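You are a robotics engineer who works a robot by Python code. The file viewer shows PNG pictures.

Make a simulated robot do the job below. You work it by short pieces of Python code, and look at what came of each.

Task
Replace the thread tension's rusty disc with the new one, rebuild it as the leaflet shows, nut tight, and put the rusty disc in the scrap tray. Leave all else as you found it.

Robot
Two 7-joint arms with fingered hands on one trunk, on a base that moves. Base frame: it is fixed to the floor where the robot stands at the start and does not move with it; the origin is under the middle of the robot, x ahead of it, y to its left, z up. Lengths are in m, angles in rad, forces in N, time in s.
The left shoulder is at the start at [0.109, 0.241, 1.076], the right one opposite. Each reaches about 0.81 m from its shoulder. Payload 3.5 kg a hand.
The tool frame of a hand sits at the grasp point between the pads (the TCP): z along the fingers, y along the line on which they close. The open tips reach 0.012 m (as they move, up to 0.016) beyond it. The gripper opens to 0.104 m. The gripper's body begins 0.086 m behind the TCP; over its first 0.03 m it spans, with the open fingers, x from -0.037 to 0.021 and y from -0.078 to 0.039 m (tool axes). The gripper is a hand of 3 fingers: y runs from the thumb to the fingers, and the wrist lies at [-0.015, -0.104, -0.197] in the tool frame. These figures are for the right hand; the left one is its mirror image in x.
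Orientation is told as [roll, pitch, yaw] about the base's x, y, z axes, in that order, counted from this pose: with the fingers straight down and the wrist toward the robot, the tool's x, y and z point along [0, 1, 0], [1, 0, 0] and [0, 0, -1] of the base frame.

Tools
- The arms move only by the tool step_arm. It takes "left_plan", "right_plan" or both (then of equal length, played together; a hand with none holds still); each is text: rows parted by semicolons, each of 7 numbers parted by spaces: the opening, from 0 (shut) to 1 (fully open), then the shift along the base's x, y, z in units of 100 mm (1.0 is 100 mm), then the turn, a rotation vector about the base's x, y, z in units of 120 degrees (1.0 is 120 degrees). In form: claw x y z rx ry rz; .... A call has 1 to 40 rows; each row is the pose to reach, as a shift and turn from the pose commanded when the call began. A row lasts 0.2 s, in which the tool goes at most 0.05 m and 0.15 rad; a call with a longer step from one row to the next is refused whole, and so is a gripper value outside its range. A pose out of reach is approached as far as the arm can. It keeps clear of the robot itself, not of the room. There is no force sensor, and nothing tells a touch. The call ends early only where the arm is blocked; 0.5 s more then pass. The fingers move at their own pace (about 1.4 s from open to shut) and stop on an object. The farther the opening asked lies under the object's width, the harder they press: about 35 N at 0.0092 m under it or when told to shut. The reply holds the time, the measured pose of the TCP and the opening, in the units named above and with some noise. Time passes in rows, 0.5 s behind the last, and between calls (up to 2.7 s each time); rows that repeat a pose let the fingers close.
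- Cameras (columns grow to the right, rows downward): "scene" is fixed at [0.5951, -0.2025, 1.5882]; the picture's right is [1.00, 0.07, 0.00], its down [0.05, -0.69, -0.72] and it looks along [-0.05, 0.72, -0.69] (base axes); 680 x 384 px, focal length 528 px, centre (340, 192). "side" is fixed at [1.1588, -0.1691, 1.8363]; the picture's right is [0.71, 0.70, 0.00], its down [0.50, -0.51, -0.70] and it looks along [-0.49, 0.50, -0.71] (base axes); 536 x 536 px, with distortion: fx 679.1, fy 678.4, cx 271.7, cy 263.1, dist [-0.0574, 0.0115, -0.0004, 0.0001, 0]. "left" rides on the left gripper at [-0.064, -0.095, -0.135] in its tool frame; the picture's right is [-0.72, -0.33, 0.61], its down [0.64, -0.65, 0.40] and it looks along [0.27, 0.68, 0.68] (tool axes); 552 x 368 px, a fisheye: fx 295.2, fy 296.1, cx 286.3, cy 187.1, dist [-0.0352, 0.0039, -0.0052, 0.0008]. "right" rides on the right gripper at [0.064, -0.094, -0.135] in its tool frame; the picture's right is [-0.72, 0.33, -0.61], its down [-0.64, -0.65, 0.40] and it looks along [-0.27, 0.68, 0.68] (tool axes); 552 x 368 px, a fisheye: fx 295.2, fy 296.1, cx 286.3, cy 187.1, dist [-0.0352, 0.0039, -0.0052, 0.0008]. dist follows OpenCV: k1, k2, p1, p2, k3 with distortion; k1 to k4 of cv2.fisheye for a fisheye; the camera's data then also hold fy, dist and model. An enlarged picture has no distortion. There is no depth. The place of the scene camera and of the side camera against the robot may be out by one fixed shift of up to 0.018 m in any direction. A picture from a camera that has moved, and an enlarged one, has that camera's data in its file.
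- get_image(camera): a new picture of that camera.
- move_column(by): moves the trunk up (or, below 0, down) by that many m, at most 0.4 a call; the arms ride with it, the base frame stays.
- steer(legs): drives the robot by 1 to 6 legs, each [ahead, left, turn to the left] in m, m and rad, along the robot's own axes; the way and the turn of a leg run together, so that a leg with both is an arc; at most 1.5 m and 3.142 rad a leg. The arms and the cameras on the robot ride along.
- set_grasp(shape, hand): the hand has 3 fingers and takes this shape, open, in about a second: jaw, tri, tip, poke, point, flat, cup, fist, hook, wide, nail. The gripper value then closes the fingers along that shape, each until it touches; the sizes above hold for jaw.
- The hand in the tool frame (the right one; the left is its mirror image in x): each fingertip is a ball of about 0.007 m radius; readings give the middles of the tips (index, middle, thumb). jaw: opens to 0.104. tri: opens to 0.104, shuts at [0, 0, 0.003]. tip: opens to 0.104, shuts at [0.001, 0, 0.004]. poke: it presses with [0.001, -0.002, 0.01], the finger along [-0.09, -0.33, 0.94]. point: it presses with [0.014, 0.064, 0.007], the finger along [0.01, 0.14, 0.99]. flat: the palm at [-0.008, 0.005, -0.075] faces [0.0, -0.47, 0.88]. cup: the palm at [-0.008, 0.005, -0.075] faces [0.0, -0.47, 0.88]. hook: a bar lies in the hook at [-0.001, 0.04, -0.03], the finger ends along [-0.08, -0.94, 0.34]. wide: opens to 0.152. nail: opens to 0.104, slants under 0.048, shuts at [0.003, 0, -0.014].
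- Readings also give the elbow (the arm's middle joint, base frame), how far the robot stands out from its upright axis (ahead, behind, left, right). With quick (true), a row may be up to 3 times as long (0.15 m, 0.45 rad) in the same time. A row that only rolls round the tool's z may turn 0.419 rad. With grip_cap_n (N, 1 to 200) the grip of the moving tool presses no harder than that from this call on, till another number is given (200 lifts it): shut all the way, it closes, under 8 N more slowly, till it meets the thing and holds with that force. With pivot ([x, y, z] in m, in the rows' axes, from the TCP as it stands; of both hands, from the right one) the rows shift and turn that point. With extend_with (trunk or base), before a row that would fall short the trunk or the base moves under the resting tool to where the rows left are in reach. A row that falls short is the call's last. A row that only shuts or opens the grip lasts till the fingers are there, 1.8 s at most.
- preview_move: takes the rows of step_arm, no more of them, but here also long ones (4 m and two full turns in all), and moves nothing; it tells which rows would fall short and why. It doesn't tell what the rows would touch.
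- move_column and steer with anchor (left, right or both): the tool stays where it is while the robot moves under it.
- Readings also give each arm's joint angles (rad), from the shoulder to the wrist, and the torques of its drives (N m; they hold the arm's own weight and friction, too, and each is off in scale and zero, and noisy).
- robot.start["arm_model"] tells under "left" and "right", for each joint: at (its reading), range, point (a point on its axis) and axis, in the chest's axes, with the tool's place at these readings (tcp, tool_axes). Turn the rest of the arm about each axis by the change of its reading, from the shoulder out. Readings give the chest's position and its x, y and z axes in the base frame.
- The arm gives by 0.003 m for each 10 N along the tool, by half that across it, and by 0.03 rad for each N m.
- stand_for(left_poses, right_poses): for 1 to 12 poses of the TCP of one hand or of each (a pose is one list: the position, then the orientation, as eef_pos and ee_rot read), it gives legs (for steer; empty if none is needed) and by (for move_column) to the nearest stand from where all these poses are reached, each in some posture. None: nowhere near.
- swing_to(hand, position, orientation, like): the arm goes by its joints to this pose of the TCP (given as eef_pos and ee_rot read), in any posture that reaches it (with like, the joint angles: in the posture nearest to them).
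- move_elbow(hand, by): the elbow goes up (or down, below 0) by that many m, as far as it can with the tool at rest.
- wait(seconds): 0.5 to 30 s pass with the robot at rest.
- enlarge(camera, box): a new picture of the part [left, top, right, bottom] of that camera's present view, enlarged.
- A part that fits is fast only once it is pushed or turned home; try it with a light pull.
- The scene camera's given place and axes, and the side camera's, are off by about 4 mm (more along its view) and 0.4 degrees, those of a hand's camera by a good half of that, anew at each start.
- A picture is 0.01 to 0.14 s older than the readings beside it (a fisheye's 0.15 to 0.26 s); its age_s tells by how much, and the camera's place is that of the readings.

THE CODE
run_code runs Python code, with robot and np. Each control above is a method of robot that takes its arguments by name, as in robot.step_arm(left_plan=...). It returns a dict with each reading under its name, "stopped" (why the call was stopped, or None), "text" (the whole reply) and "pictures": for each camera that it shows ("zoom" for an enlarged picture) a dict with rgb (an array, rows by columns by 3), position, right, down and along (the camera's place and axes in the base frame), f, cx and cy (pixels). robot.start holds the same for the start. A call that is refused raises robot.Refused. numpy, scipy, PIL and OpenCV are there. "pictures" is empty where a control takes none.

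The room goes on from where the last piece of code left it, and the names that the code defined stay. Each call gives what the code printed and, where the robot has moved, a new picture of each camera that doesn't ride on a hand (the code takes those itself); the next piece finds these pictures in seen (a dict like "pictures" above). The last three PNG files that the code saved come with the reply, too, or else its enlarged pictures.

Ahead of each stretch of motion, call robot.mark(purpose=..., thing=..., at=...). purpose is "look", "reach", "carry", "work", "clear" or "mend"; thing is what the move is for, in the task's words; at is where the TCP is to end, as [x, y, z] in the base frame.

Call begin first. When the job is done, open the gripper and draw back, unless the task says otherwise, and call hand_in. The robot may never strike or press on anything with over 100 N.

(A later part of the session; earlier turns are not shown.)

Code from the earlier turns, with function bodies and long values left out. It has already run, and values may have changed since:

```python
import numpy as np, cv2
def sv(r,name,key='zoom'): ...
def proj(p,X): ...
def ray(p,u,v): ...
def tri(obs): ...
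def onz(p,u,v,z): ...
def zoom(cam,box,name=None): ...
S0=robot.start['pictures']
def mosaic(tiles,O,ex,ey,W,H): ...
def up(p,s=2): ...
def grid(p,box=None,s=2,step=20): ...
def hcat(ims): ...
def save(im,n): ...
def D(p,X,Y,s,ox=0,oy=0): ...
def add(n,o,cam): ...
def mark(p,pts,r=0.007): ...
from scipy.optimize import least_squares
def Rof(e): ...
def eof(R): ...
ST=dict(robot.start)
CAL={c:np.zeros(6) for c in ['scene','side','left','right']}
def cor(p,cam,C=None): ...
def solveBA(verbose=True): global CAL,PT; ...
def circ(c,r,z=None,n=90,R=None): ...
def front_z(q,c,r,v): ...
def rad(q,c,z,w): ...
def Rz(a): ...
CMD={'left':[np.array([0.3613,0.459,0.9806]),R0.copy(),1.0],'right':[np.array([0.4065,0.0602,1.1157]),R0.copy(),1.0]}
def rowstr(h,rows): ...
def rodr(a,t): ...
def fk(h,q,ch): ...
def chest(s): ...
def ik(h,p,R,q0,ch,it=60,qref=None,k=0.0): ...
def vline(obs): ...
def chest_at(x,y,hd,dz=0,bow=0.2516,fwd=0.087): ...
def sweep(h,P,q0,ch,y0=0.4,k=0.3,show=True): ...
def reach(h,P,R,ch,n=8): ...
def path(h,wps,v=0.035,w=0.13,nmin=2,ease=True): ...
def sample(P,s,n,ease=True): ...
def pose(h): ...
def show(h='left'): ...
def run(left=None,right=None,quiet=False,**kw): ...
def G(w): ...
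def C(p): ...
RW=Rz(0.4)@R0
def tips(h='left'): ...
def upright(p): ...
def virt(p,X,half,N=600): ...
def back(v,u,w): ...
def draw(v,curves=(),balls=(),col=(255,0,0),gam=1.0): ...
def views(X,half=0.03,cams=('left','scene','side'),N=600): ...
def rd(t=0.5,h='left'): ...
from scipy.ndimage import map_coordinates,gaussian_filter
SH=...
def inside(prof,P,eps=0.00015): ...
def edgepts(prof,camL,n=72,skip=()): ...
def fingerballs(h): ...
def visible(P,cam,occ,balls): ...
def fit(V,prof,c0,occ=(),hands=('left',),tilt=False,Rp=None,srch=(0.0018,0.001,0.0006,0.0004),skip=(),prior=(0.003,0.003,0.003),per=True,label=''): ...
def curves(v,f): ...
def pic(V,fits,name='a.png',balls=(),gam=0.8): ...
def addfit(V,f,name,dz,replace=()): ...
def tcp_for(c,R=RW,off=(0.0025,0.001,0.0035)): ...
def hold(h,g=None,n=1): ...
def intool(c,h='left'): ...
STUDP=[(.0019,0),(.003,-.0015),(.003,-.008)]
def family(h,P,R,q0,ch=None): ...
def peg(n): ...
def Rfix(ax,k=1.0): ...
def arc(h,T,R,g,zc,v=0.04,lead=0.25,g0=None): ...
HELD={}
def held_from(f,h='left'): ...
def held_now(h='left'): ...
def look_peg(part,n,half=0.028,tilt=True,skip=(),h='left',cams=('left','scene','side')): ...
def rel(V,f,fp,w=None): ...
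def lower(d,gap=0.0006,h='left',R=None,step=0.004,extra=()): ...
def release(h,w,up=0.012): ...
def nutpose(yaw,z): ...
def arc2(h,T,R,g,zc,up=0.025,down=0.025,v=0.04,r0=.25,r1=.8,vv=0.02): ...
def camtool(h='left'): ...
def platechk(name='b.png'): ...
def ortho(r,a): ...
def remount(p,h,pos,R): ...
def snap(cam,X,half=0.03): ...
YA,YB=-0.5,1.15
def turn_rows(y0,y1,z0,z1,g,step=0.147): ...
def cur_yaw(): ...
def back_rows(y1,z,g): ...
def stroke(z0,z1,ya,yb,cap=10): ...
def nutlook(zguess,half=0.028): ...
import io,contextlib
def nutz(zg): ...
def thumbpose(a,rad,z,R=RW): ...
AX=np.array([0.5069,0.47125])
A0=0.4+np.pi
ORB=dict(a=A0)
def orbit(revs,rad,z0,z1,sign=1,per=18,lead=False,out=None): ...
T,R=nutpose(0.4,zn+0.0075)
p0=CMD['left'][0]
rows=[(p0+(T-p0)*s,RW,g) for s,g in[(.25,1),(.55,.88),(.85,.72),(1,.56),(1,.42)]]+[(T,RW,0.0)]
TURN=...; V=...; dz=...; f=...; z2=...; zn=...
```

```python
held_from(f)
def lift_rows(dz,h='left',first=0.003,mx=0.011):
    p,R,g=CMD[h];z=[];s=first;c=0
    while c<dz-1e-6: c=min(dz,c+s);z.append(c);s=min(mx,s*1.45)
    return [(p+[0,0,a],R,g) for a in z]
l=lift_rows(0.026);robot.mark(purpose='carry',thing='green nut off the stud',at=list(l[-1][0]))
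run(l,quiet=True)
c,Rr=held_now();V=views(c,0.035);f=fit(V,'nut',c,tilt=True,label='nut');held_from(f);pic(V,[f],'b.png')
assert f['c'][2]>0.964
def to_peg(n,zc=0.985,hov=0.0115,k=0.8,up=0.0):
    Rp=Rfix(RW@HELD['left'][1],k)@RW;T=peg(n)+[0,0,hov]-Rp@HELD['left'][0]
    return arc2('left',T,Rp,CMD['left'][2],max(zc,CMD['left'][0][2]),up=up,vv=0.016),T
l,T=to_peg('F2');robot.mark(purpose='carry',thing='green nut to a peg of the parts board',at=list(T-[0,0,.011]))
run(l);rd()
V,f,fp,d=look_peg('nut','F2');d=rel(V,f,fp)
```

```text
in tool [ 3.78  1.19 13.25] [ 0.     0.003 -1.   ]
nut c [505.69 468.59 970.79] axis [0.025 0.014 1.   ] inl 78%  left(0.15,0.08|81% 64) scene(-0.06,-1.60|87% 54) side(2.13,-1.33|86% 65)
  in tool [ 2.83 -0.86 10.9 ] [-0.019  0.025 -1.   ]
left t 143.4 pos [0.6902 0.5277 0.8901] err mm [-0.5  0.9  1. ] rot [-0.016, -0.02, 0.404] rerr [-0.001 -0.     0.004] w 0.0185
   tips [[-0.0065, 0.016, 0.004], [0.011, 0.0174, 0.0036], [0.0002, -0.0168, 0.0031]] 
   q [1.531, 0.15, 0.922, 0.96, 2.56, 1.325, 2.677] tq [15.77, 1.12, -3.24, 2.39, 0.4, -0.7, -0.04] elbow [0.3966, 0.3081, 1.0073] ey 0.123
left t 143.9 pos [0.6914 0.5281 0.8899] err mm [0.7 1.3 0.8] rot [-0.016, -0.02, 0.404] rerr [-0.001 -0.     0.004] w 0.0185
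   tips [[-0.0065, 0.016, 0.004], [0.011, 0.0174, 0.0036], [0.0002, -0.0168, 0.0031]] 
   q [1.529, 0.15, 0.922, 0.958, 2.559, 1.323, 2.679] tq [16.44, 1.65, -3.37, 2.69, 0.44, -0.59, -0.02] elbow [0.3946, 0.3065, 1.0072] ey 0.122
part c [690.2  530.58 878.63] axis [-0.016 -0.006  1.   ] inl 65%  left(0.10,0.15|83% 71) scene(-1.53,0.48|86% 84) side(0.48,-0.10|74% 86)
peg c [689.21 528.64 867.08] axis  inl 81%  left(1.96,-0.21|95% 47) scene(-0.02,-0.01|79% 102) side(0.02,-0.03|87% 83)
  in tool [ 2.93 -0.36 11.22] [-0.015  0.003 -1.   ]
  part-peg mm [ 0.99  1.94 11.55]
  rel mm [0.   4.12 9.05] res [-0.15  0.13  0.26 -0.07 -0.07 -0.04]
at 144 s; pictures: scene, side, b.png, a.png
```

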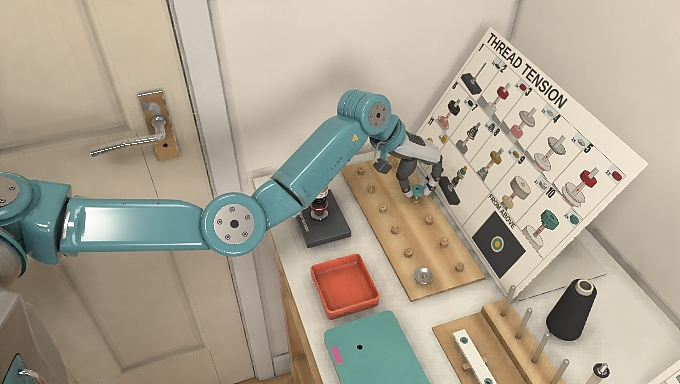

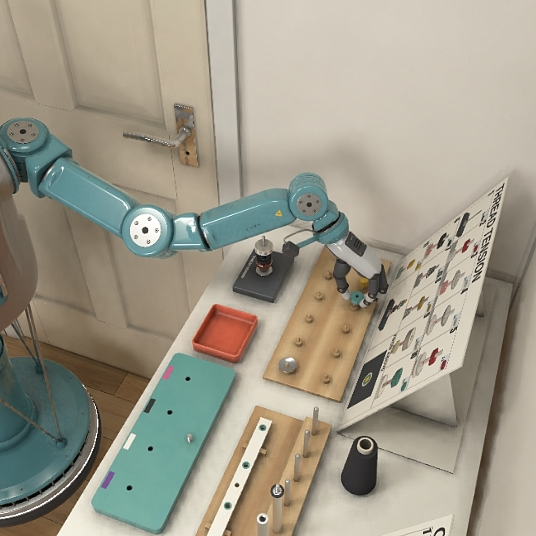

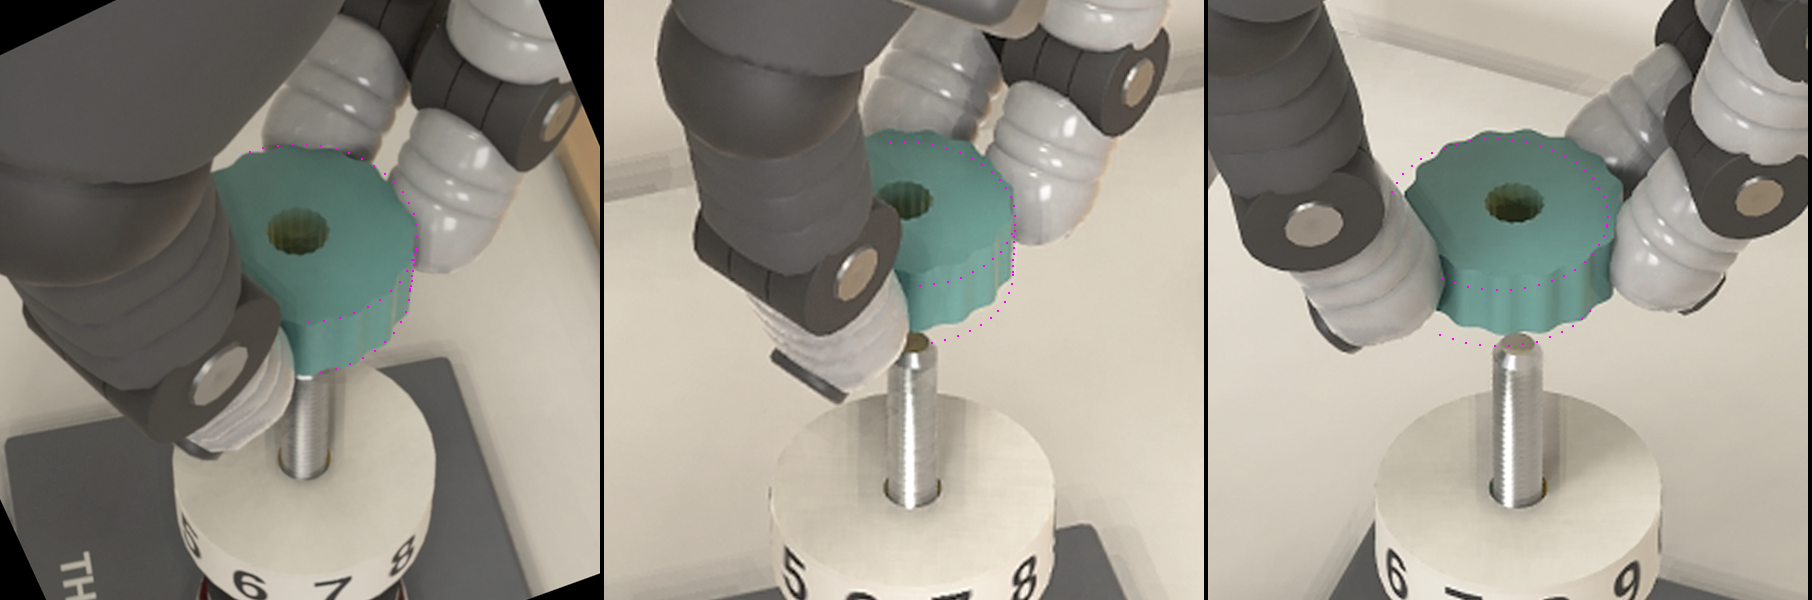

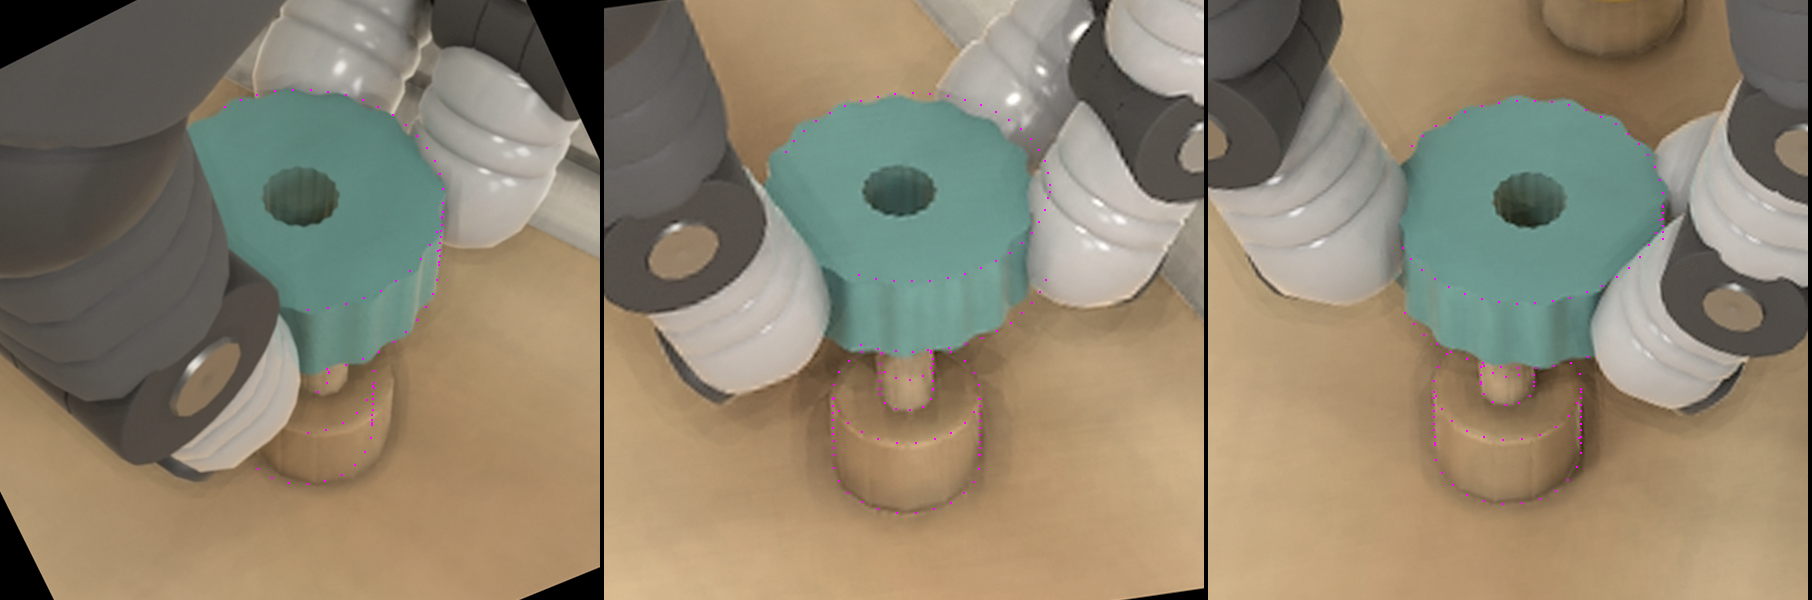

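```python
SR=(0.003,0.0018,0.001,0.0006,0.0004)
def shifted(v,off):
    w=dict(v);w['position']=v['position']-off[0]*v['right']-off[1]*v['down'];return w
def quietfit(*a,**k):
    with contextlib.redirect_stdout(io.StringIO()): return fit(*a,**k)
def held_cmd(c,R,h='left'):
    p,Rc,_=CMD[h];HELD[h]=(Rc.T@(c-p),Rc.T@R[:,2]);print('  in tool',np.round(HELD[h][0]*1000,2),np.round(HELD[h][1],3))
def held_now(h='left'):
    p,R,_=CMD[h];return p+R@HELD[h][0],Rfix(R@HELD[h][1]).T
def look(part,tprof,tc,ctr,half=0.028,tilt=True,skip=(),tskip=(),h='left',cams=('left','scene','side'),c=None,tocc=(),pocc=(),name='a.png',hands=None):
    """align each view on the fixed target, then fit the held part"""
    c0,Rr=held_now(h);c=c0 if c is None else np.array(c);prof=SH[part] if isinstance(part,str) else part;hands=hands or (h,)
    V=views(ctr,half,cams);W=[];txt=''
    for v in V:
        fx=v['cam'] in('scene','side')
        t=quietfit([v],tprof,tc,occ=[(prof,c)]+list(tocc),skip=tskip,per=False,hands=hands,srch=SR[2:] if fx else SR,prior=(.001,)*3 if fx else (.003,)*3)
        e=t['c']-tc;off=(e@v['right'],e@v['down']);W.append(shifted(v,off));txt+=' %s(%.2f,%.2f)'%(v['cam'],off[0]*1e3,off[1]*1e3)
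    print('target offs',txt);t['c']=np.array(tc,float)
    f=fit(W,prof,c,Rp=Rr,tilt=tilt,label='part',skip=skip,hands=hands,srch=SR,occ=pocc)
    t['occ']=[(prof,f['c'])]+[(SH[a] if isinstance(a,str) else a,np.array(b)) for a,b in tocc]
    pic(W,[f,t],name);held_cmd(f['c'],f['R'],h);d=f['c']-tc;print('  part-target mm',np.round(d*1000,2));return W,f,d
held_cmd(peg('F2')+d,f['R'])
p,R,g=CMD['left'];T=p+[-d[0],-d[1],0.0003]
run([((p+T)/2,R,g),(T,R,g)],quiet=True);rd()
V,f,d=look('nut','peg',peg('F2'),peg('F2')+[0,0,.01])
```

```text
in tool [ 6.66  0.69 13.33] [-0.014  0.003 -1.   ]
left t 145.1 pos [0.6902 0.5239 0.8897] err mm [-0.5  1.2  0.3] rot [-0.016, -0.02, 0.404] rerr [-0.001 -0.     0.004] w 0.0183
   tips [[-0.0065, 0.016, 0.004], [0.0112, 0.018, 0.0035], [0.0002, -0.0168, 0.0031]] 
   q [1.527, 0.136, 0.92, 0.977, 2.555, 1.332, 2.679] tq [16.37, 1.82, -3.54, 2.39, 0.45, -0.65, -0.08] elbow [0.3988, 0.303, 1.0061] ey 0.118
target offs  left(1.78,1.48) scene(0.09,-0.13) side(-0.06,-0.05)
part c [688.93 529.05 876.74] axis [-0.01   0.011  1.   ] inl 83%  left(-0.28,-0.34|79% 67) scene(-0.04,0.06|91% 67) side(-0.05,0.00|89% 68)
  in tool [ 6.74  0.61 12.53] [-0.001  0.015 -1.   ]
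  part-target mm [-0.13  0.05 10.14]
at 145 s; pictures: scene, side, a.png
```

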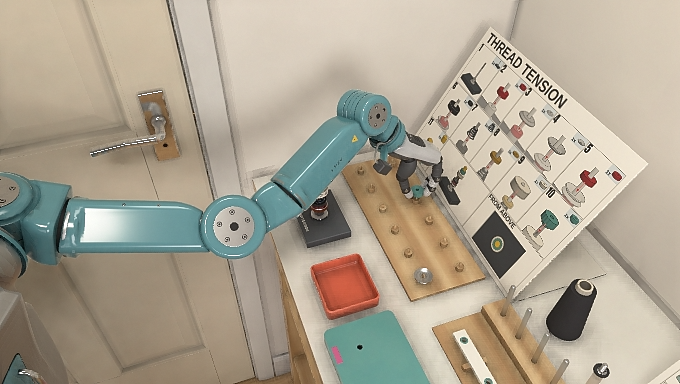

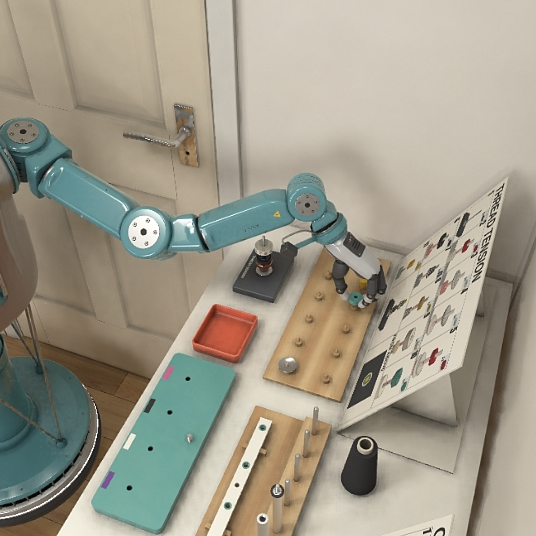

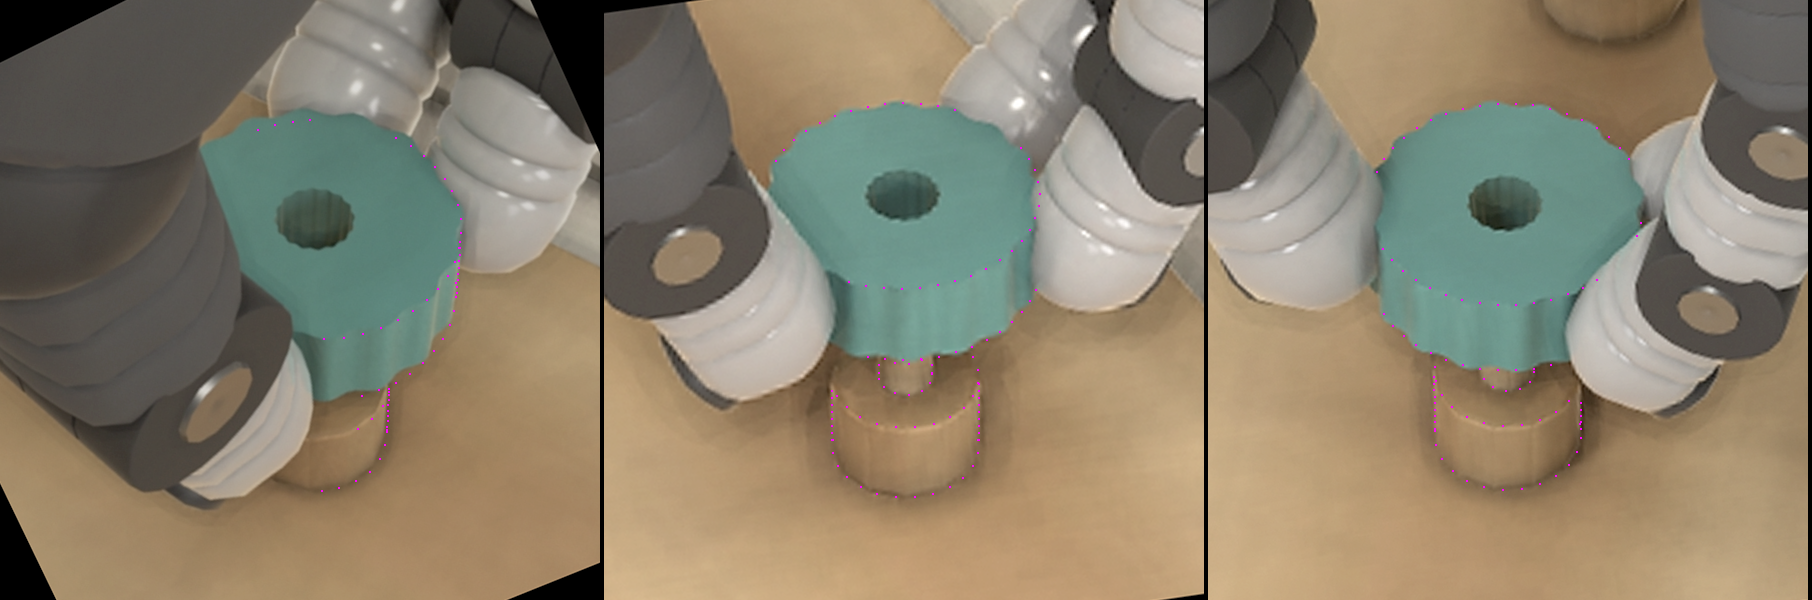

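```python
PARK={'cap':('F1',None)}
def put(d,part,n,w,gap=0.0008):
    l=lower(d,gap);robot.mark(purpose='carry',thing=part+' onto its peg',at=list(l[-1][0]))
    run(l,quiet=True);p,R,g=CMD['left'];PARK[part]=(n,(p.copy(),R.copy(),HELD['left']))
    c,Rr=held_now();V=views(peg(n)+[0,0,.005],0.028,('scene','side'));f=fit(V,SH[part],c,Rp=Rr,tilt=True,label='seated',srch=SR,prior=(.001,.001,.002));pic(V,[f],'b.png')
    e=f['c']-peg(n);print('  on peg mm',np.round(e*1000,2));return e
def letgo(part,w):
    robot.mark(purpose='clear',thing=part,at=list(CMD['left'][0]));run(hold('left',G(w)),quiet=True)
def reach_stud(part,zb,zgrip,w,thing,off=(0.0025,0.0008,0.0035),skip=(),occ=()):
    T=tcp_for([*AX,zgrip],RW,off);robot.mark(purpose='reach',thing=thing,at=list(T))
    run(arc2('left',T,RW,G(w),0.995,vv=0.013,down=0.06),quiet=True);rd()
    V=views([*AX,zb+0.006],0.038);W=[]
    for v in V:
        t=quietfit([v],SH[part],[*AX,zb],per=False,srch=SR,skip=skip,occ=list(occ)+[(STUDALL,np.r_[AX,.961])]);e=t['c']-np.r_[AX,zb];off_=(e@v['right'],e@v['down']);print(v['cam'],np.round(np.array(off_)*1e3,2),end=' ');W.append(shifted(v,off_) if v['cam']=='left' else v)
    f=fit(W,SH[part],[*AX,zb],label=part,skip=skip,occ=list(occ)+[(STUDALL,np.r_[AX,.961])]);pic(W,[f],balls=tips());return W,f
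STUDALL=[(.0019,0),(.003,-.0015),(.003,-.075)]
e=put(d,'nut','F2',0.04)
if e[2]<0.002 and np.linalg.norm(e[:2])<0.0015:
    letgo('green nut on its peg',0.038)
    V,f=reach_stud('dial',0.9276,0.9335,0.048,'numbered dial')
```

```text
seated c [689.26 528.81 868.39] axis [-0.021  0.024  0.999] inl 84%  scene(-0.00,-0.10|87% 71) side(-0.01,0.07|85% 78)
  on peg mm [ 0.2  -0.2   1.79]
left t 150.5 pos [0.5065 0.4675 0.936 ] err mm [-0.6 -1.1 -1. ] rot [-0.005, -0.001, 0.402] rerr [-0.004 -0.003  0.002] w 0.0476
   tips [[-0.0061, 0.0312, 0.0042], [0.011, 0.0304, 0.0048], [-0.0002, -0.0323, 0.0036]] 
   q [1.3, -0.075, 0.833, 2.007, 2.55, 2.0, 2.349] tq [12.86, 1.72, -3.94, 1.2, 0.5, -0.46, -0.1] elbow [0.3805, 0.2393, 0.9394] ey 0.067
left [1.11 1.17] scene [-0.2   0.27] side [0.1  0.06] dial c [506.75 471.45 927.17] axis  inl 88%  left(0.23,-0.20|92% 88) scene(-0.07,0.11|100% 124) side(0.06,-0.07|98% 123)
at 150 s; pictures: scene, side, b.png, a.png
```

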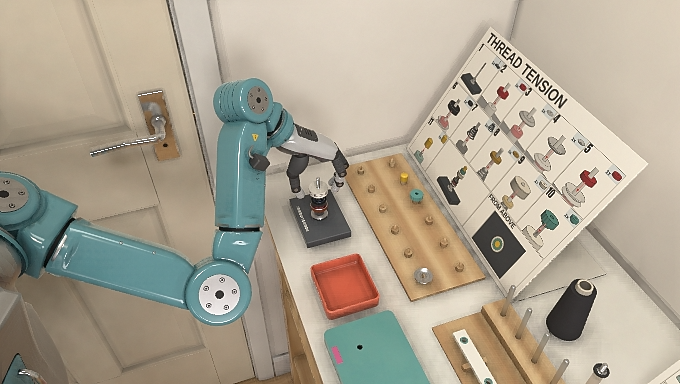

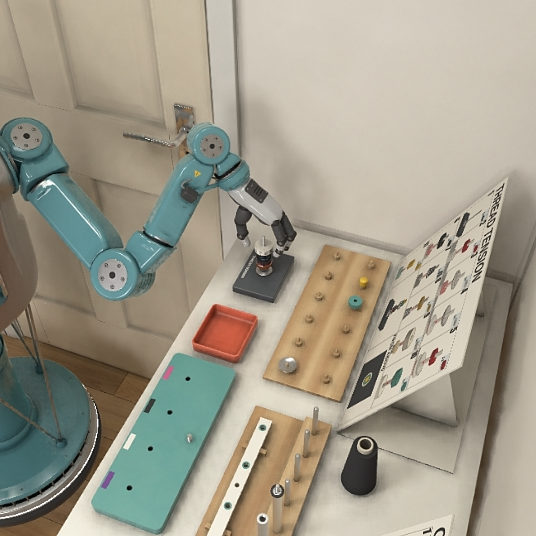

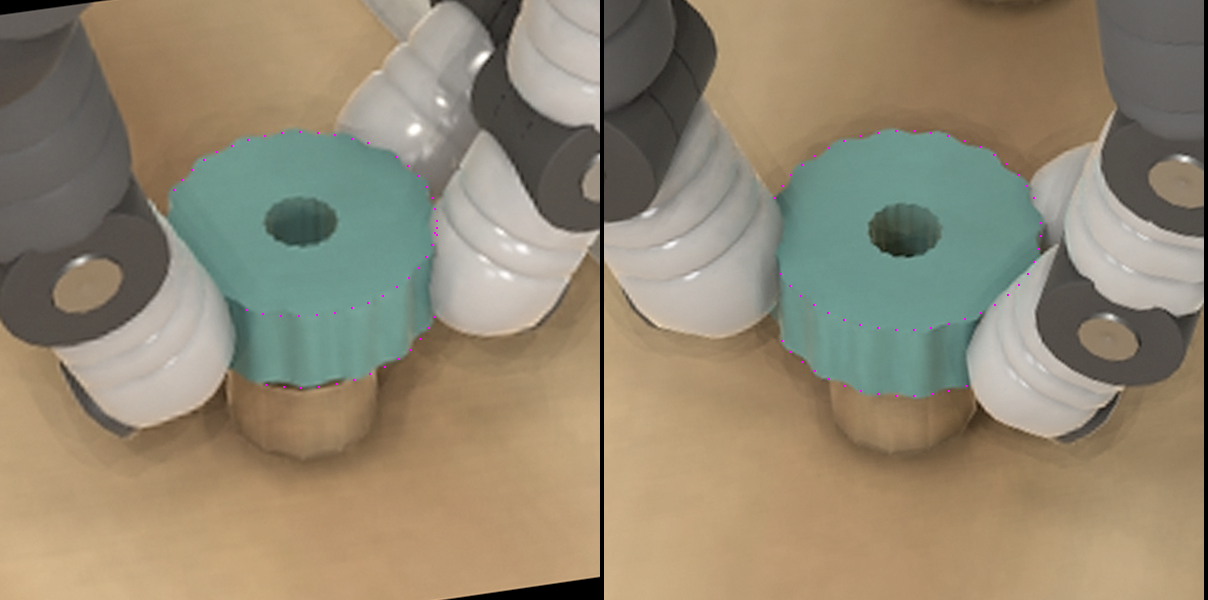

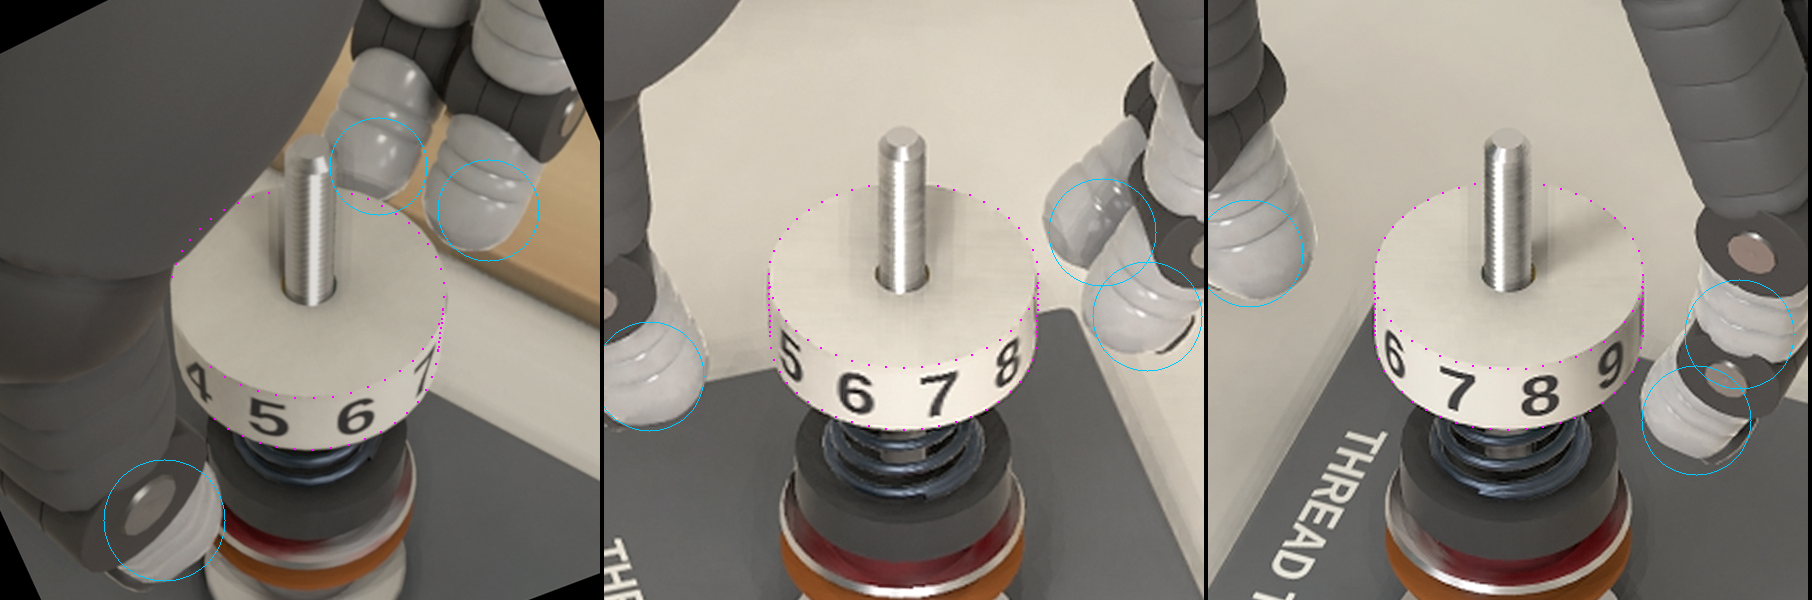

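```python
BIAS=np.array([0.0002,0.0018,0.0008])   # hand lands this much off at the pegs, against the stud
def take(part,zb,thing,cap=8,clear=0.9675,check=True,tilt=True,skip=()):
    robot.mark(purpose='reach',thing=thing,at=list(CMD['left'][0]))
    run(hold('left',0.0),quiet=True,grip_cap_n=cap);print('grip w',ST['left_width'],ST['left_fingertips'])
    held_cmd(np.r_[AX,zb],np.eye(3))
    l=lift_rows(clear-zb);robot.mark(purpose='carry',thing=thing+' off the stud',at=list(l[-1][0]))
    run(l,quiet=True);c,_=held_now()
    V,f,d=look(part,STUDP,np.r_[AX,.961],np.r_[AX,.968],0.033,tskip=(2,),name='b.png',tilt=tilt,skip=skip)
    return V,f,d
def to_peg(n,zc=0.985,hov=0.0115,k=0.8,up=0.0):
    Rp=Rfix(RW@HELD['left'][1],k)@RW;T=peg(n)+[0,0,hov]-Rp@HELD['left'][0]-BIAS
    return arc2('left',T,Rp,CMD['left'][2],CMD['left'][0][2]+0.001,up=up,vv=0.016),T
def hover(part,n,thing,**k):
    l,T=to_peg(n);robot.mark(purpose='carry',thing=thing+' to a peg of the parts board',at=list(T-[0,0,.011]))
    run(l,quiet=True);rd();return look(part,'peg',peg(n),peg(n)+[0,0,.01],**k)
V,f,d=take('dial',0.9274,'numbered dial')
if d[2]>0.003 and np.linalg.norm(d[:2])<0.004: V,f,d=hover('dial','F3','numbered dial',half=0.03)
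```

```text
grip w 0.0304 [[-0.0065, 0.0231, 0.0042], [0.0111, 0.022, 0.0046], [-0.0004, -0.0205, 0.0009]]
  in tool [2.5 0.8 9.6] [-0.  0. -1.]
target offs  left(0.00,0.00) scene(0.00,0.00) side(0.00,0.00)
part c [506.72 471.04 967.99] axis [-0.    -0.013  1.   ] inl 71%  left(0.48,0.16|90% 75) scene(-0.55,0.19|94% 92) side(0.10,-0.03|98% 98)
  in tool [2.38 0.55 9.11] [-0.012 -0.006 -1.   ]
  part-target mm [-0.18 -0.21  6.99]
left t 156.5 pos [0.7124 0.4716 0.8862] err mm [-0.1 -0.1 -0.2] rot [-0.009, 0.002, 0.404] rerr [ 0.002 -0.002  0.004] w 0.0284
   tips [[-0.0059, 0.0218, 0.0038], [0.0105, 0.0208, 0.0042], [-0.0023, -0.0208, 0.0025]] 
   q [1.522, 0.051, 0.859, 0.953, 2.501, 1.319, 2.801] tq [17.19, 1.76, -3.59, 2.61, 0.38, -0.59, -0.07] elbow [0.3989, 0.2772, 1.0058] ey 0.094
target offs  left(3.04,-0.52) scene(0.10,-0.62) side(-0.45,-0.54)
part c [712.14 477.23 875.18] axis [ 0.015 -0.01   1.   ] inl 85%  left(-1.04,1.58|92% 64) scene(0.38,-0.07|92% 67) side(-0.03,-0.01|93% 76)
  in tool [ 5.35  1.86 11.19] [-0.025  0.006 -1.   ]
  part-target mm [-0.16  1.42  8.58]
at 156 s; pictures: scene, side, b.png, a.png
```

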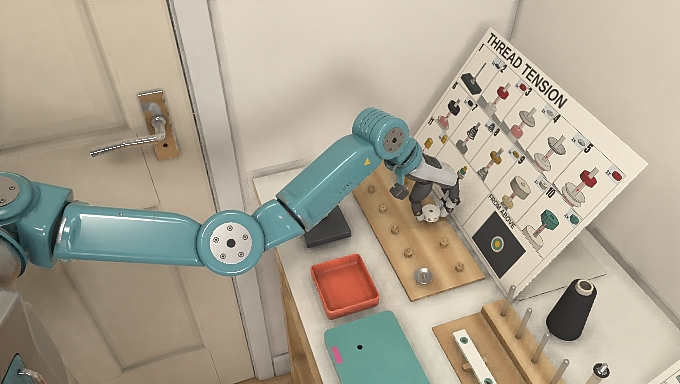

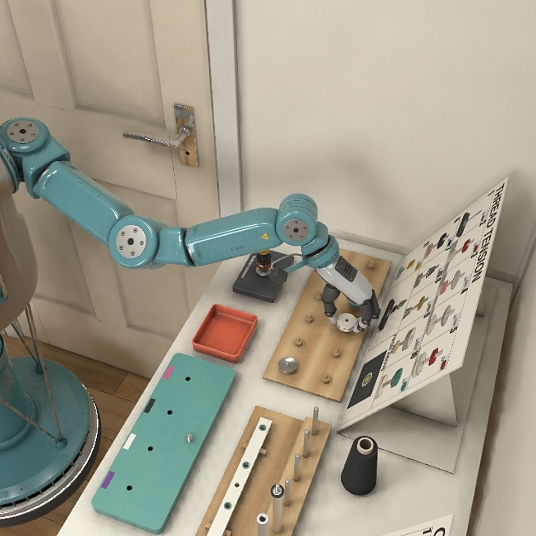

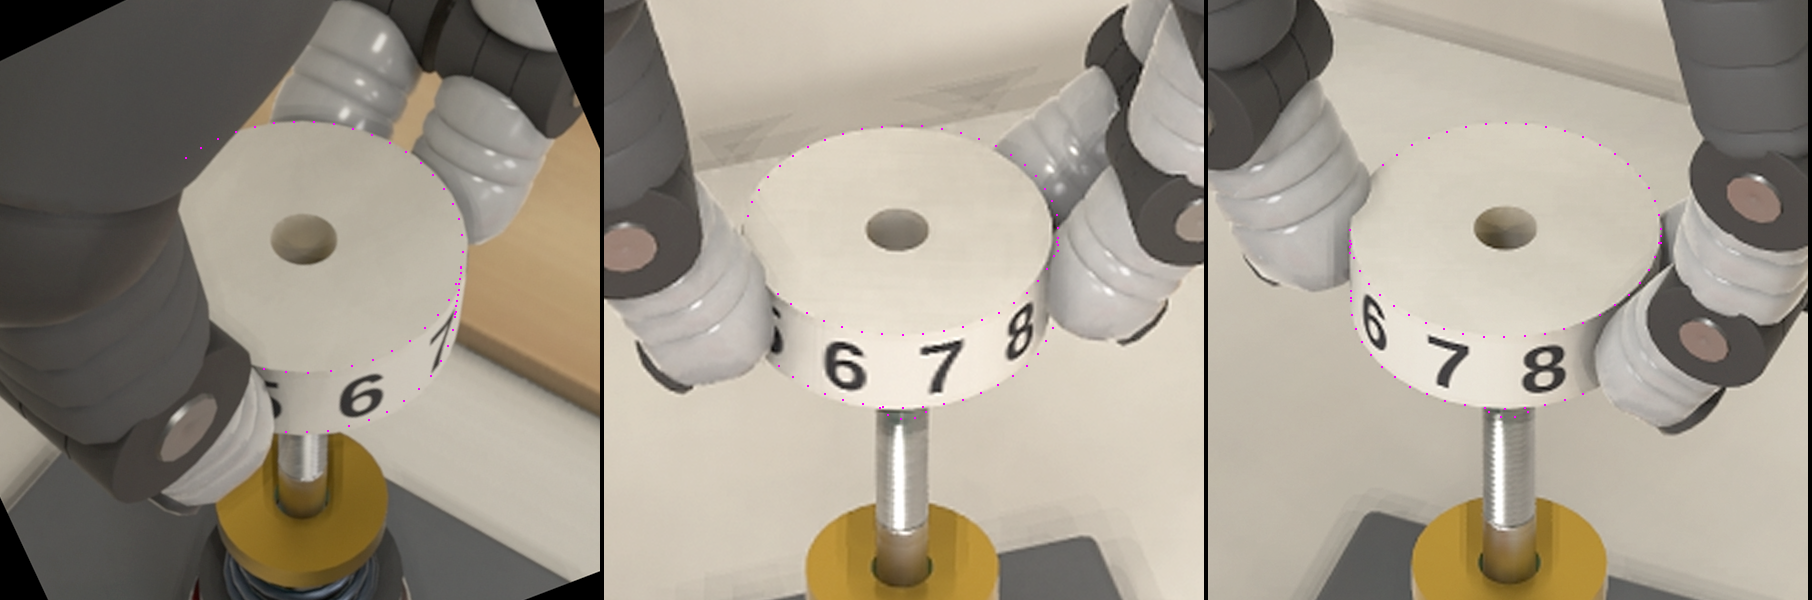

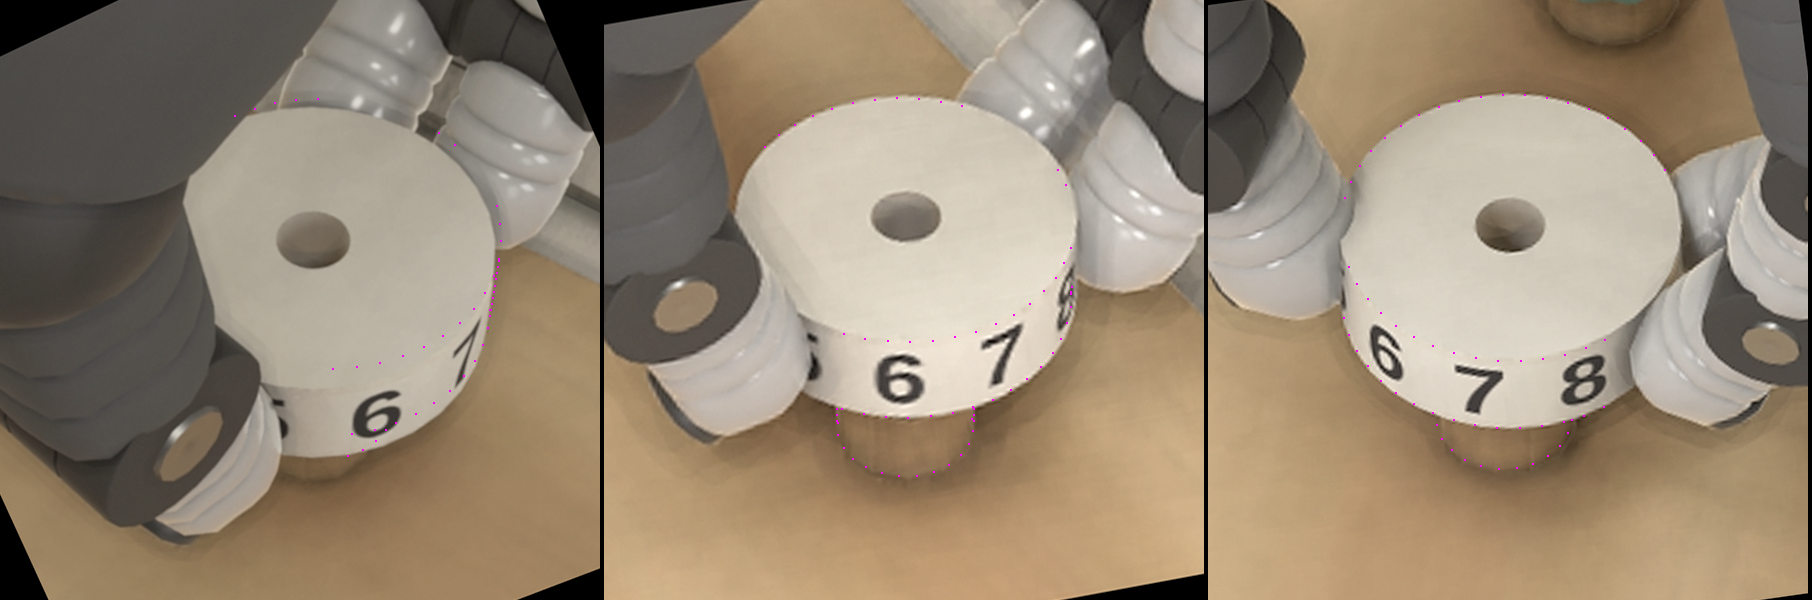

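```python
SH['dial']=[(.0034,.0108),(.017,.0108),(.017,0)];SH['nut']=[(.0034,.013),(.0127,.013),(.0127,.004),(.007,.004),(.007,0)]
SH['brass']=[(.0035,.004),(.011,.004),(.011,0)];SH['black']=[(.0035,.0066),(.014,.0066),(.014,0)]
FREE=set(['N0','N1','N2','N3','N4','F0','F4','F5'])
def refs_near(X):
    if np.linalg.norm(X[:2]-AX)<0.05: return [('flange',np.r_[AX,0.8677])]
    return [('peg',peg(n)) for n in sorted(FREE,key=lambda n:np.linalg.norm(peg(n)[:2]-X[:2]))]
def handshift(h,X,refs,occ,nmax=2):
    """world shift that puts the hand camera right, from fixed things near X"""
    offs=[];cam=cor(snapbase(h),h)
    for prof,c in refs:
        u,v=proj(cam,c)[0]
        if not(40<u<520 and 25<v<340): continue
        if prof=='peg' and (u<300+0*v and v>110 or np.linalg.norm(c[:2]-X[:2])<0.02): continue
        v=views(c,0.022,(h,),400)[0];t=quietfit([v],prof,c,occ=occ+([([(.0095,.02),(.0095,0)],c+[0,0,.0036])] if prof=='flange' else []),per=False,srch=(.004,)+SR,hands=(h,))
        e=t['c']-c;offs.append((e@v['right'],e@v['down']))
        if len(offs)>=nmax:break
    print('  hand cam offs',np.round(np.array(offs)*1e3,2).tolist());return np.mean(offs,0) if offs else None
def snapbase(h):
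    b=dict(S0[h]);remount(b,h,*pose(h));return b
def look(part,tprof,tc,ctr,half=0.028,tilt=True,skip=(),h='left',cams=('left','scene','side'),c=None,pocc=(),name='a.png',hands=None,useh=True,refs=None,**kw):
    c0,Rr=held_now(h);c=c0 if c is None else np.array(c);prof=SH[part] if isinstance(part,str) else part;hands=hands or (h,)
    V=views(ctr,half,cams);FX=[v for v in V if v['cam'] in('scene','side')];HV=[v for v in V if v['cam'] not in('scene','side')]
    f=fit(FX,prof,c,Rp=Rr,tilt=tilt,label='fixed cams',skip=skip,hands=hands,srch=SR,occ=pocc,per=False);W=V
    if HV:
        off=handshift(HV[0]['cam'],np.array(ctr),refs or refs_near(np.array(ctr)),[(prof,f['c'])])
        if off is not None:
            W=[shifted(HV[0],off)]+FX
            f2=fit(W,prof,f['c'],Rp=f['R'],tilt=tilt,label='all cams  ',skip=skip,hands=hands,srch=SR[1:],occ=pocc)
            if useh and np.linalg.norm(f2['c']-f['c'])<0.0012:f=f2
    t=dict(c=np.array(tc),R=np.eye(3),prof=SH[tprof] if isinstance(tprof,str) else tprof,occ=[(prof,f['c'])],balls=f['balls'])
    pic(W,[f,t],name);held_cmd(f['c'],f['R'],h);d=f['c']-tc;print('  part-target mm',np.round(d*1000,2));return W,f,d
V,f,d=look('dial','peg',peg('F3'),peg('F3')+[0,0,.01],0.03)
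```

```text
fixed cams c [712.51 475.96 877.47] axis [-0.001 -0.008  1.   ] inl 98% 
  hand cam offs [[2.41, 1.25], [-0.83, -0.88]]
all cams   c [712.56 475.88 877.58] axis [-0.003 -0.009  1.   ] inl 91%  left(0.24,1.57|95% 87) scene(-0.04,0.04|100% 88) side(0.03,-0.02|98% 105)
  in tool [3.9  1.71 8.81] [-0.016 -0.011 -1.   ]
  part-target mm [ 0.27  0.06 10.98]
at 156 s; pictures: a.png
```

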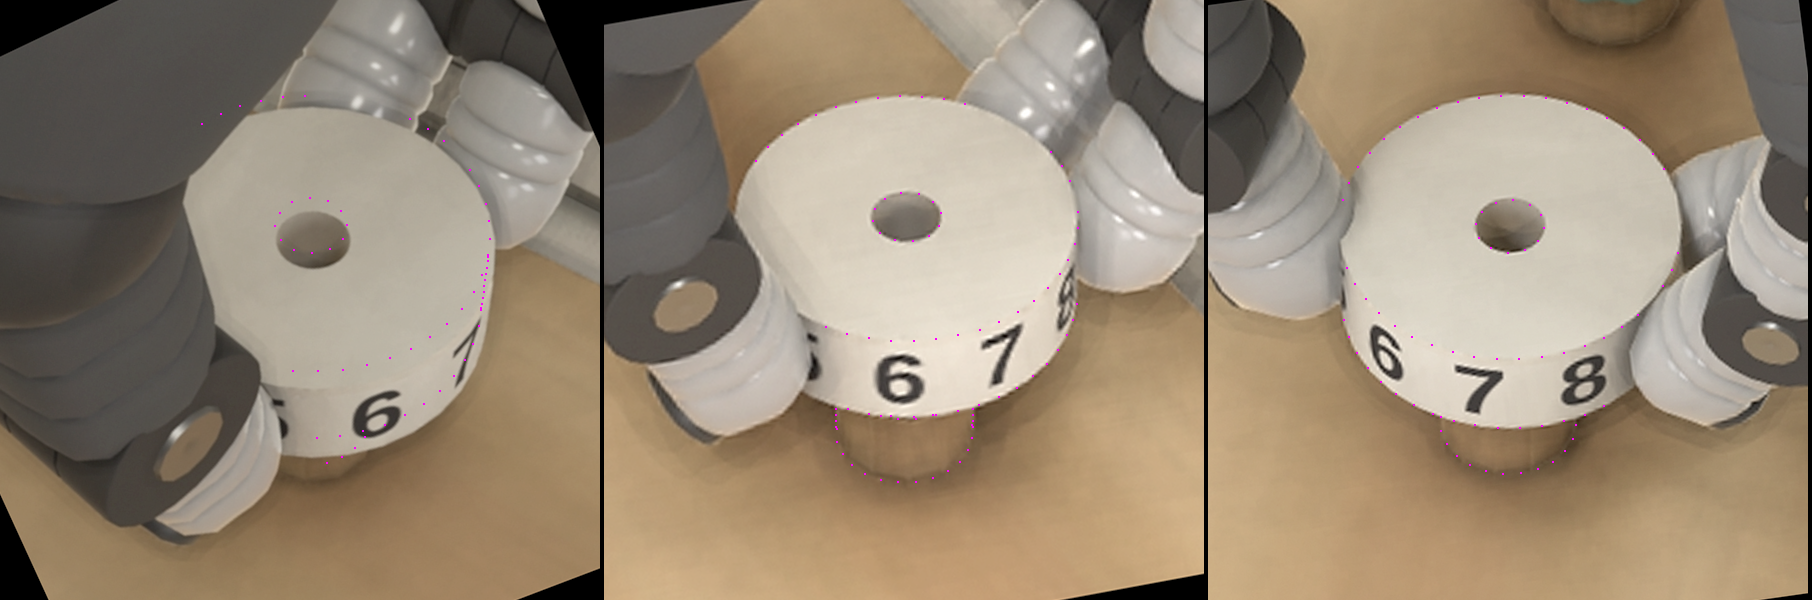

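```python
PNP=[]
def pnp_obs(h,items,half=0.02,srch=(.005,)+SR,verbose=True):
    obs=[];cam=cor(snapbase(h),h)
    for nm,prof,c,occ in items:
        u,v=proj(cam,c)[0]
        if not(30<u<535 and 15<v<350) or (c-cam['position'])@cam['along']<0.02: continue
        v=views(c,half,(h,),400)[0];t=quietfit([v],prof,c,occ=occ,per=False,srch=srch,hands=(h,));obs.append((nm,c,back(v,*proj(v,t['c'])[0]),v,t))
    return obs
def pnp_solve(h,sets,x0=None):
    def res(x):
        Cx=dict(CAL);Cx[h]=x;r=[]
        for obs in sets:
            for nm,c,(p,u,v),*_ in obs:
                q=cor(p,h,Cx);r+=list((proj(q,c)[0]-[u,v])/q['f']*np.linalg.norm(c-q['position'])/0.0002)
        return np.r_[r,x[:3]/0.003,x[3:]/0.005]
    s=least_squares(res,CAL[h].copy(),loss='cauchy',x_scale=0.001);print(np.round(s.x,4),np.round(res(s.x)[:-6]*.2,2));return s.x
o=pnp_obs('left',[(n,'peg',peg(n),[]) for n in sorted(FREE)]+[('dial','dial',f['c'],[])])
print([a[0] for a in o]);x=pnp_solve('left',[o]);print(CAL['left'].round(4))
save(hcat([draw(a[3],[curves(a[3],a[4])],col=(255,0,255))[60:340,60:340] for a in o]),'c.png')
```

```text
['F0', 'F4', 'F5', 'N3', 'N4', 'dial']
[-0.0001  0.0013  0.0006 -0.0013  0.0138  0.0041] [-0.02 -0.03 -4.12 -0.05 -5.92  0.02  0.   -1.61  0.98 -0.01 -3.35  0.18]
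[ 0.0007  0.002  -0.0021  0.0017  0.0053 -0.0039]
at 156 s; pictures: c.png
```

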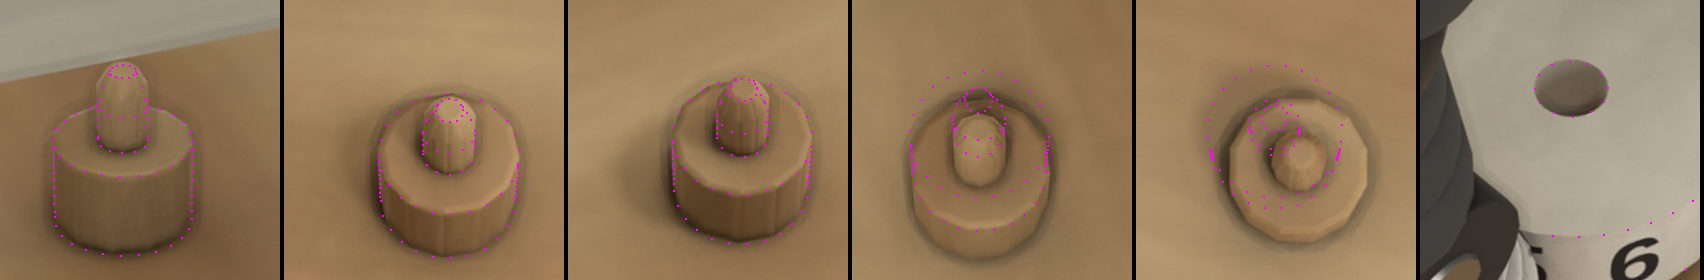

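```python
def coarse(v,prof,c,rng_=0.005,occ=(),hands=('left',),Rp=None,skip=()):
    prof=SH[prof] if isinstance(prof,str) else prof;occ=[(SH[a] if isinstance(a,str) else a,np.array(b)) for a,b in occ];Rp=np.eye(3) if Rp is None else Rp
    sm=gaussian_filter(255*(v['rgb']/255.)**0.7,(2,2,0));gy,gx=np.gradient(sm,axis=(0,1))
    P,Tn=edgepts(prof,Rp.T@(v['position']-c),skip=skip);W=c+P@Rp.T;ok=visible(W,v['position'],occ,sum([fingerballs(h) for h in hands],[]));W,Tn=W[ok],Tn[ok]@Rp.T
    if len(W)<5: return np.array(c),0
    u=proj(v,W);t=proj(v,W+1e-4*Tn)-u;t/=np.linalg.norm(t,axis=1)[:,None];k=v['f']/np.linalg.norm(c-v['position'])
    o=np.arange(-int(rng_*k),int(rng_*k)+1,2);ox,oy=np.meshgrid(o,o);sc_=np.zeros(ox.shape);N=sm.shape[0]
    for (a,b),(tx,ty) in zip(u,t):
        X=np.clip(np.round(a+ox).astype(int),0,N-1);Y=np.clip(np.round(b+oy).astype(int),0,N-1)
        gn=np.linalg.norm(-ty*gx[Y,X]+tx*gy[Y,X],axis=-1);gt=np.linalg.norm(tx*gx[Y,X]+ty*gy[Y,X],axis=-1)
        sc_+=np.sqrt(np.clip(gn-gt,0,4))
    i=np.unravel_index(sc_.argmax(),sc_.shape);return c+(ox[i]*v['right']+oy[i]*v['down'])/k,sc_.max()/len(W)
def fit2d(v,prof,c,rng_=0.005,**k):
    c1,s=coarse(v,prof,np.array(c,float),rng_,**k);t=quietfit([v],prof,c1,per=False,srch=(.0006,.0004,.0004),prior=(.001,)*3,**k);t['score']=s;return t
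def pnp_obs(h,items,half=0.02):
    obs=[];cam=cor(snapbase(h),h)
    for nm,prof,c,occ in items:
        u,v=proj(cam,c)[0]
        if not(30<u<535 and 15<v<350) or (c-cam['position'])@cam['along']<0.02: continue
        v=views(c,half,(h,),400)[0];t=fit2d(v,prof,c,occ=occ,hands=(h,));obs.append((nm,c,back(v,*proj(v,t['c'])[0]),v,t))
    return obs
def pnp_solve(h,sets):
    def res(x):
        Cx=dict(CAL);Cx[h]=x;r=[]
        for obs in sets:
            for nm,c,(p,u,v),*_ in obs:
                q=cor(p,h,Cx);r+=list((proj(q,c)[0]-[u,v])/q['f']*np.linalg.norm(c-q['position'])/0.0003)
        return np.r_[r,x[:3]/0.004,x[3:]/0.008]
    s=least_squares(res,CAL[h].copy(),loss='soft_l1',x_scale=0.001);print(np.round(s.x,4),np.round(res(s.x)[:-6]*.3,2));return s.x
o=pnp_obs('left',[(n,'peg',peg(n),[]) for n in sorted(FREE)])+pnp_obs('left',[('dial','dial',f['c'],[])],0.03)
print([(a[0],round(a[4]['score'],2)) for a in o]);x=pnp_solve('left',[o])
save(hcat([draw(a[3],[curves(a[3],a[4])],col=(255,0,255))[60:340,60:340] for a in o]),'c.png')
```

```text
[('F0', np.float64(1.14)), ('F4', np.float64(1.58)), ('F5', np.float64(1.45)), ('N3', np.float64(1.62)), ('N4', np.float64(1.79)), ('dial', np.float64(1.79))]
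[ 0.0041  0.0037 -0.0001 -0.0019  0.0028 -0.0015] [ 0.01 -0.01  0.12 -0.06  0.07  0.06  0.13  0.09 -0.17 -0.16 -0.22  0.07]
at 156 s; pictures: c.png
```

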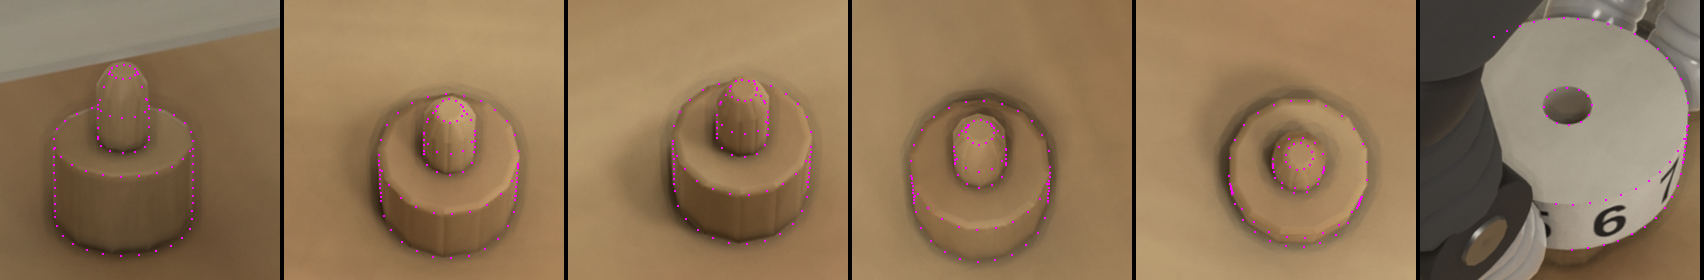

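```python
CAL['left']=x;PNP.append(o)
def reach_stud(part,zb,zgrip,w,thing,off=(0.0025,0.0008,0.004),skip=(),occ=(),half=0.038):
    T=tcp_for([*AX,zgrip],RW,off);robot.mark(purpose='reach',thing=thing,at=list(T))
    run(arc2('left',T,RW,G(w),0.995,vv=0.013,down=0.09),quiet=True);rd()
    V=views([*AX,zb+0.006],half);oc=list(occ)+[(STUDALL,np.r_[AX,.961])]
    f=fit(V[1:],SH[part],[*AX,zb],label=part,skip=skip,occ=oc,per=False,prior=(.0006,.0006,.003));pic(V,[f],balls=tips());return V,f
e=put(d,'dial','F3',0.046)
if e[2]<0.002 and np.linalg.norm(e[:2])<0.0015:
    letgo('dial on its peg',0.046);FREE-={'F3'}
    V,f=reach_stud('brass',0.9235,0.9255,0.036,'brass washer',half=0.032)
```

```text
seated c [712.25 476.28 867.22] axis [-0.001 -0.006  1.   ] inl 98%  scene(-0.07,-0.10|100% 91) side(-0.01,0.09|99% 103)
  on peg mm [-0.05  0.46  0.62]
left t 162.0 pos [0.5066 0.469  0.9305] err mm [-0.5  0.4  1. ] rot [0.0, 0.0, 0.4] rerr [-0. -0.  0.] w 0.0356
   tips [[-0.0055, 0.025, 0.0035], [0.0109, 0.0242, 0.0045], [0.0, -0.0256, 0.0031]] 
   q [1.257, -0.051, 0.812, 2.002, 2.602, 2.005, 2.388] tq [13.13, 2.02, -3.63, 1.03, 0.45, -0.53, -0.05] elbow [0.3757, 0.2454, 0.9326] ey 0.074
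brass c [506.76 471.41 923.29] axis  inl 98%
at 162 s; pictures: scene, side, b.png, a.png
```

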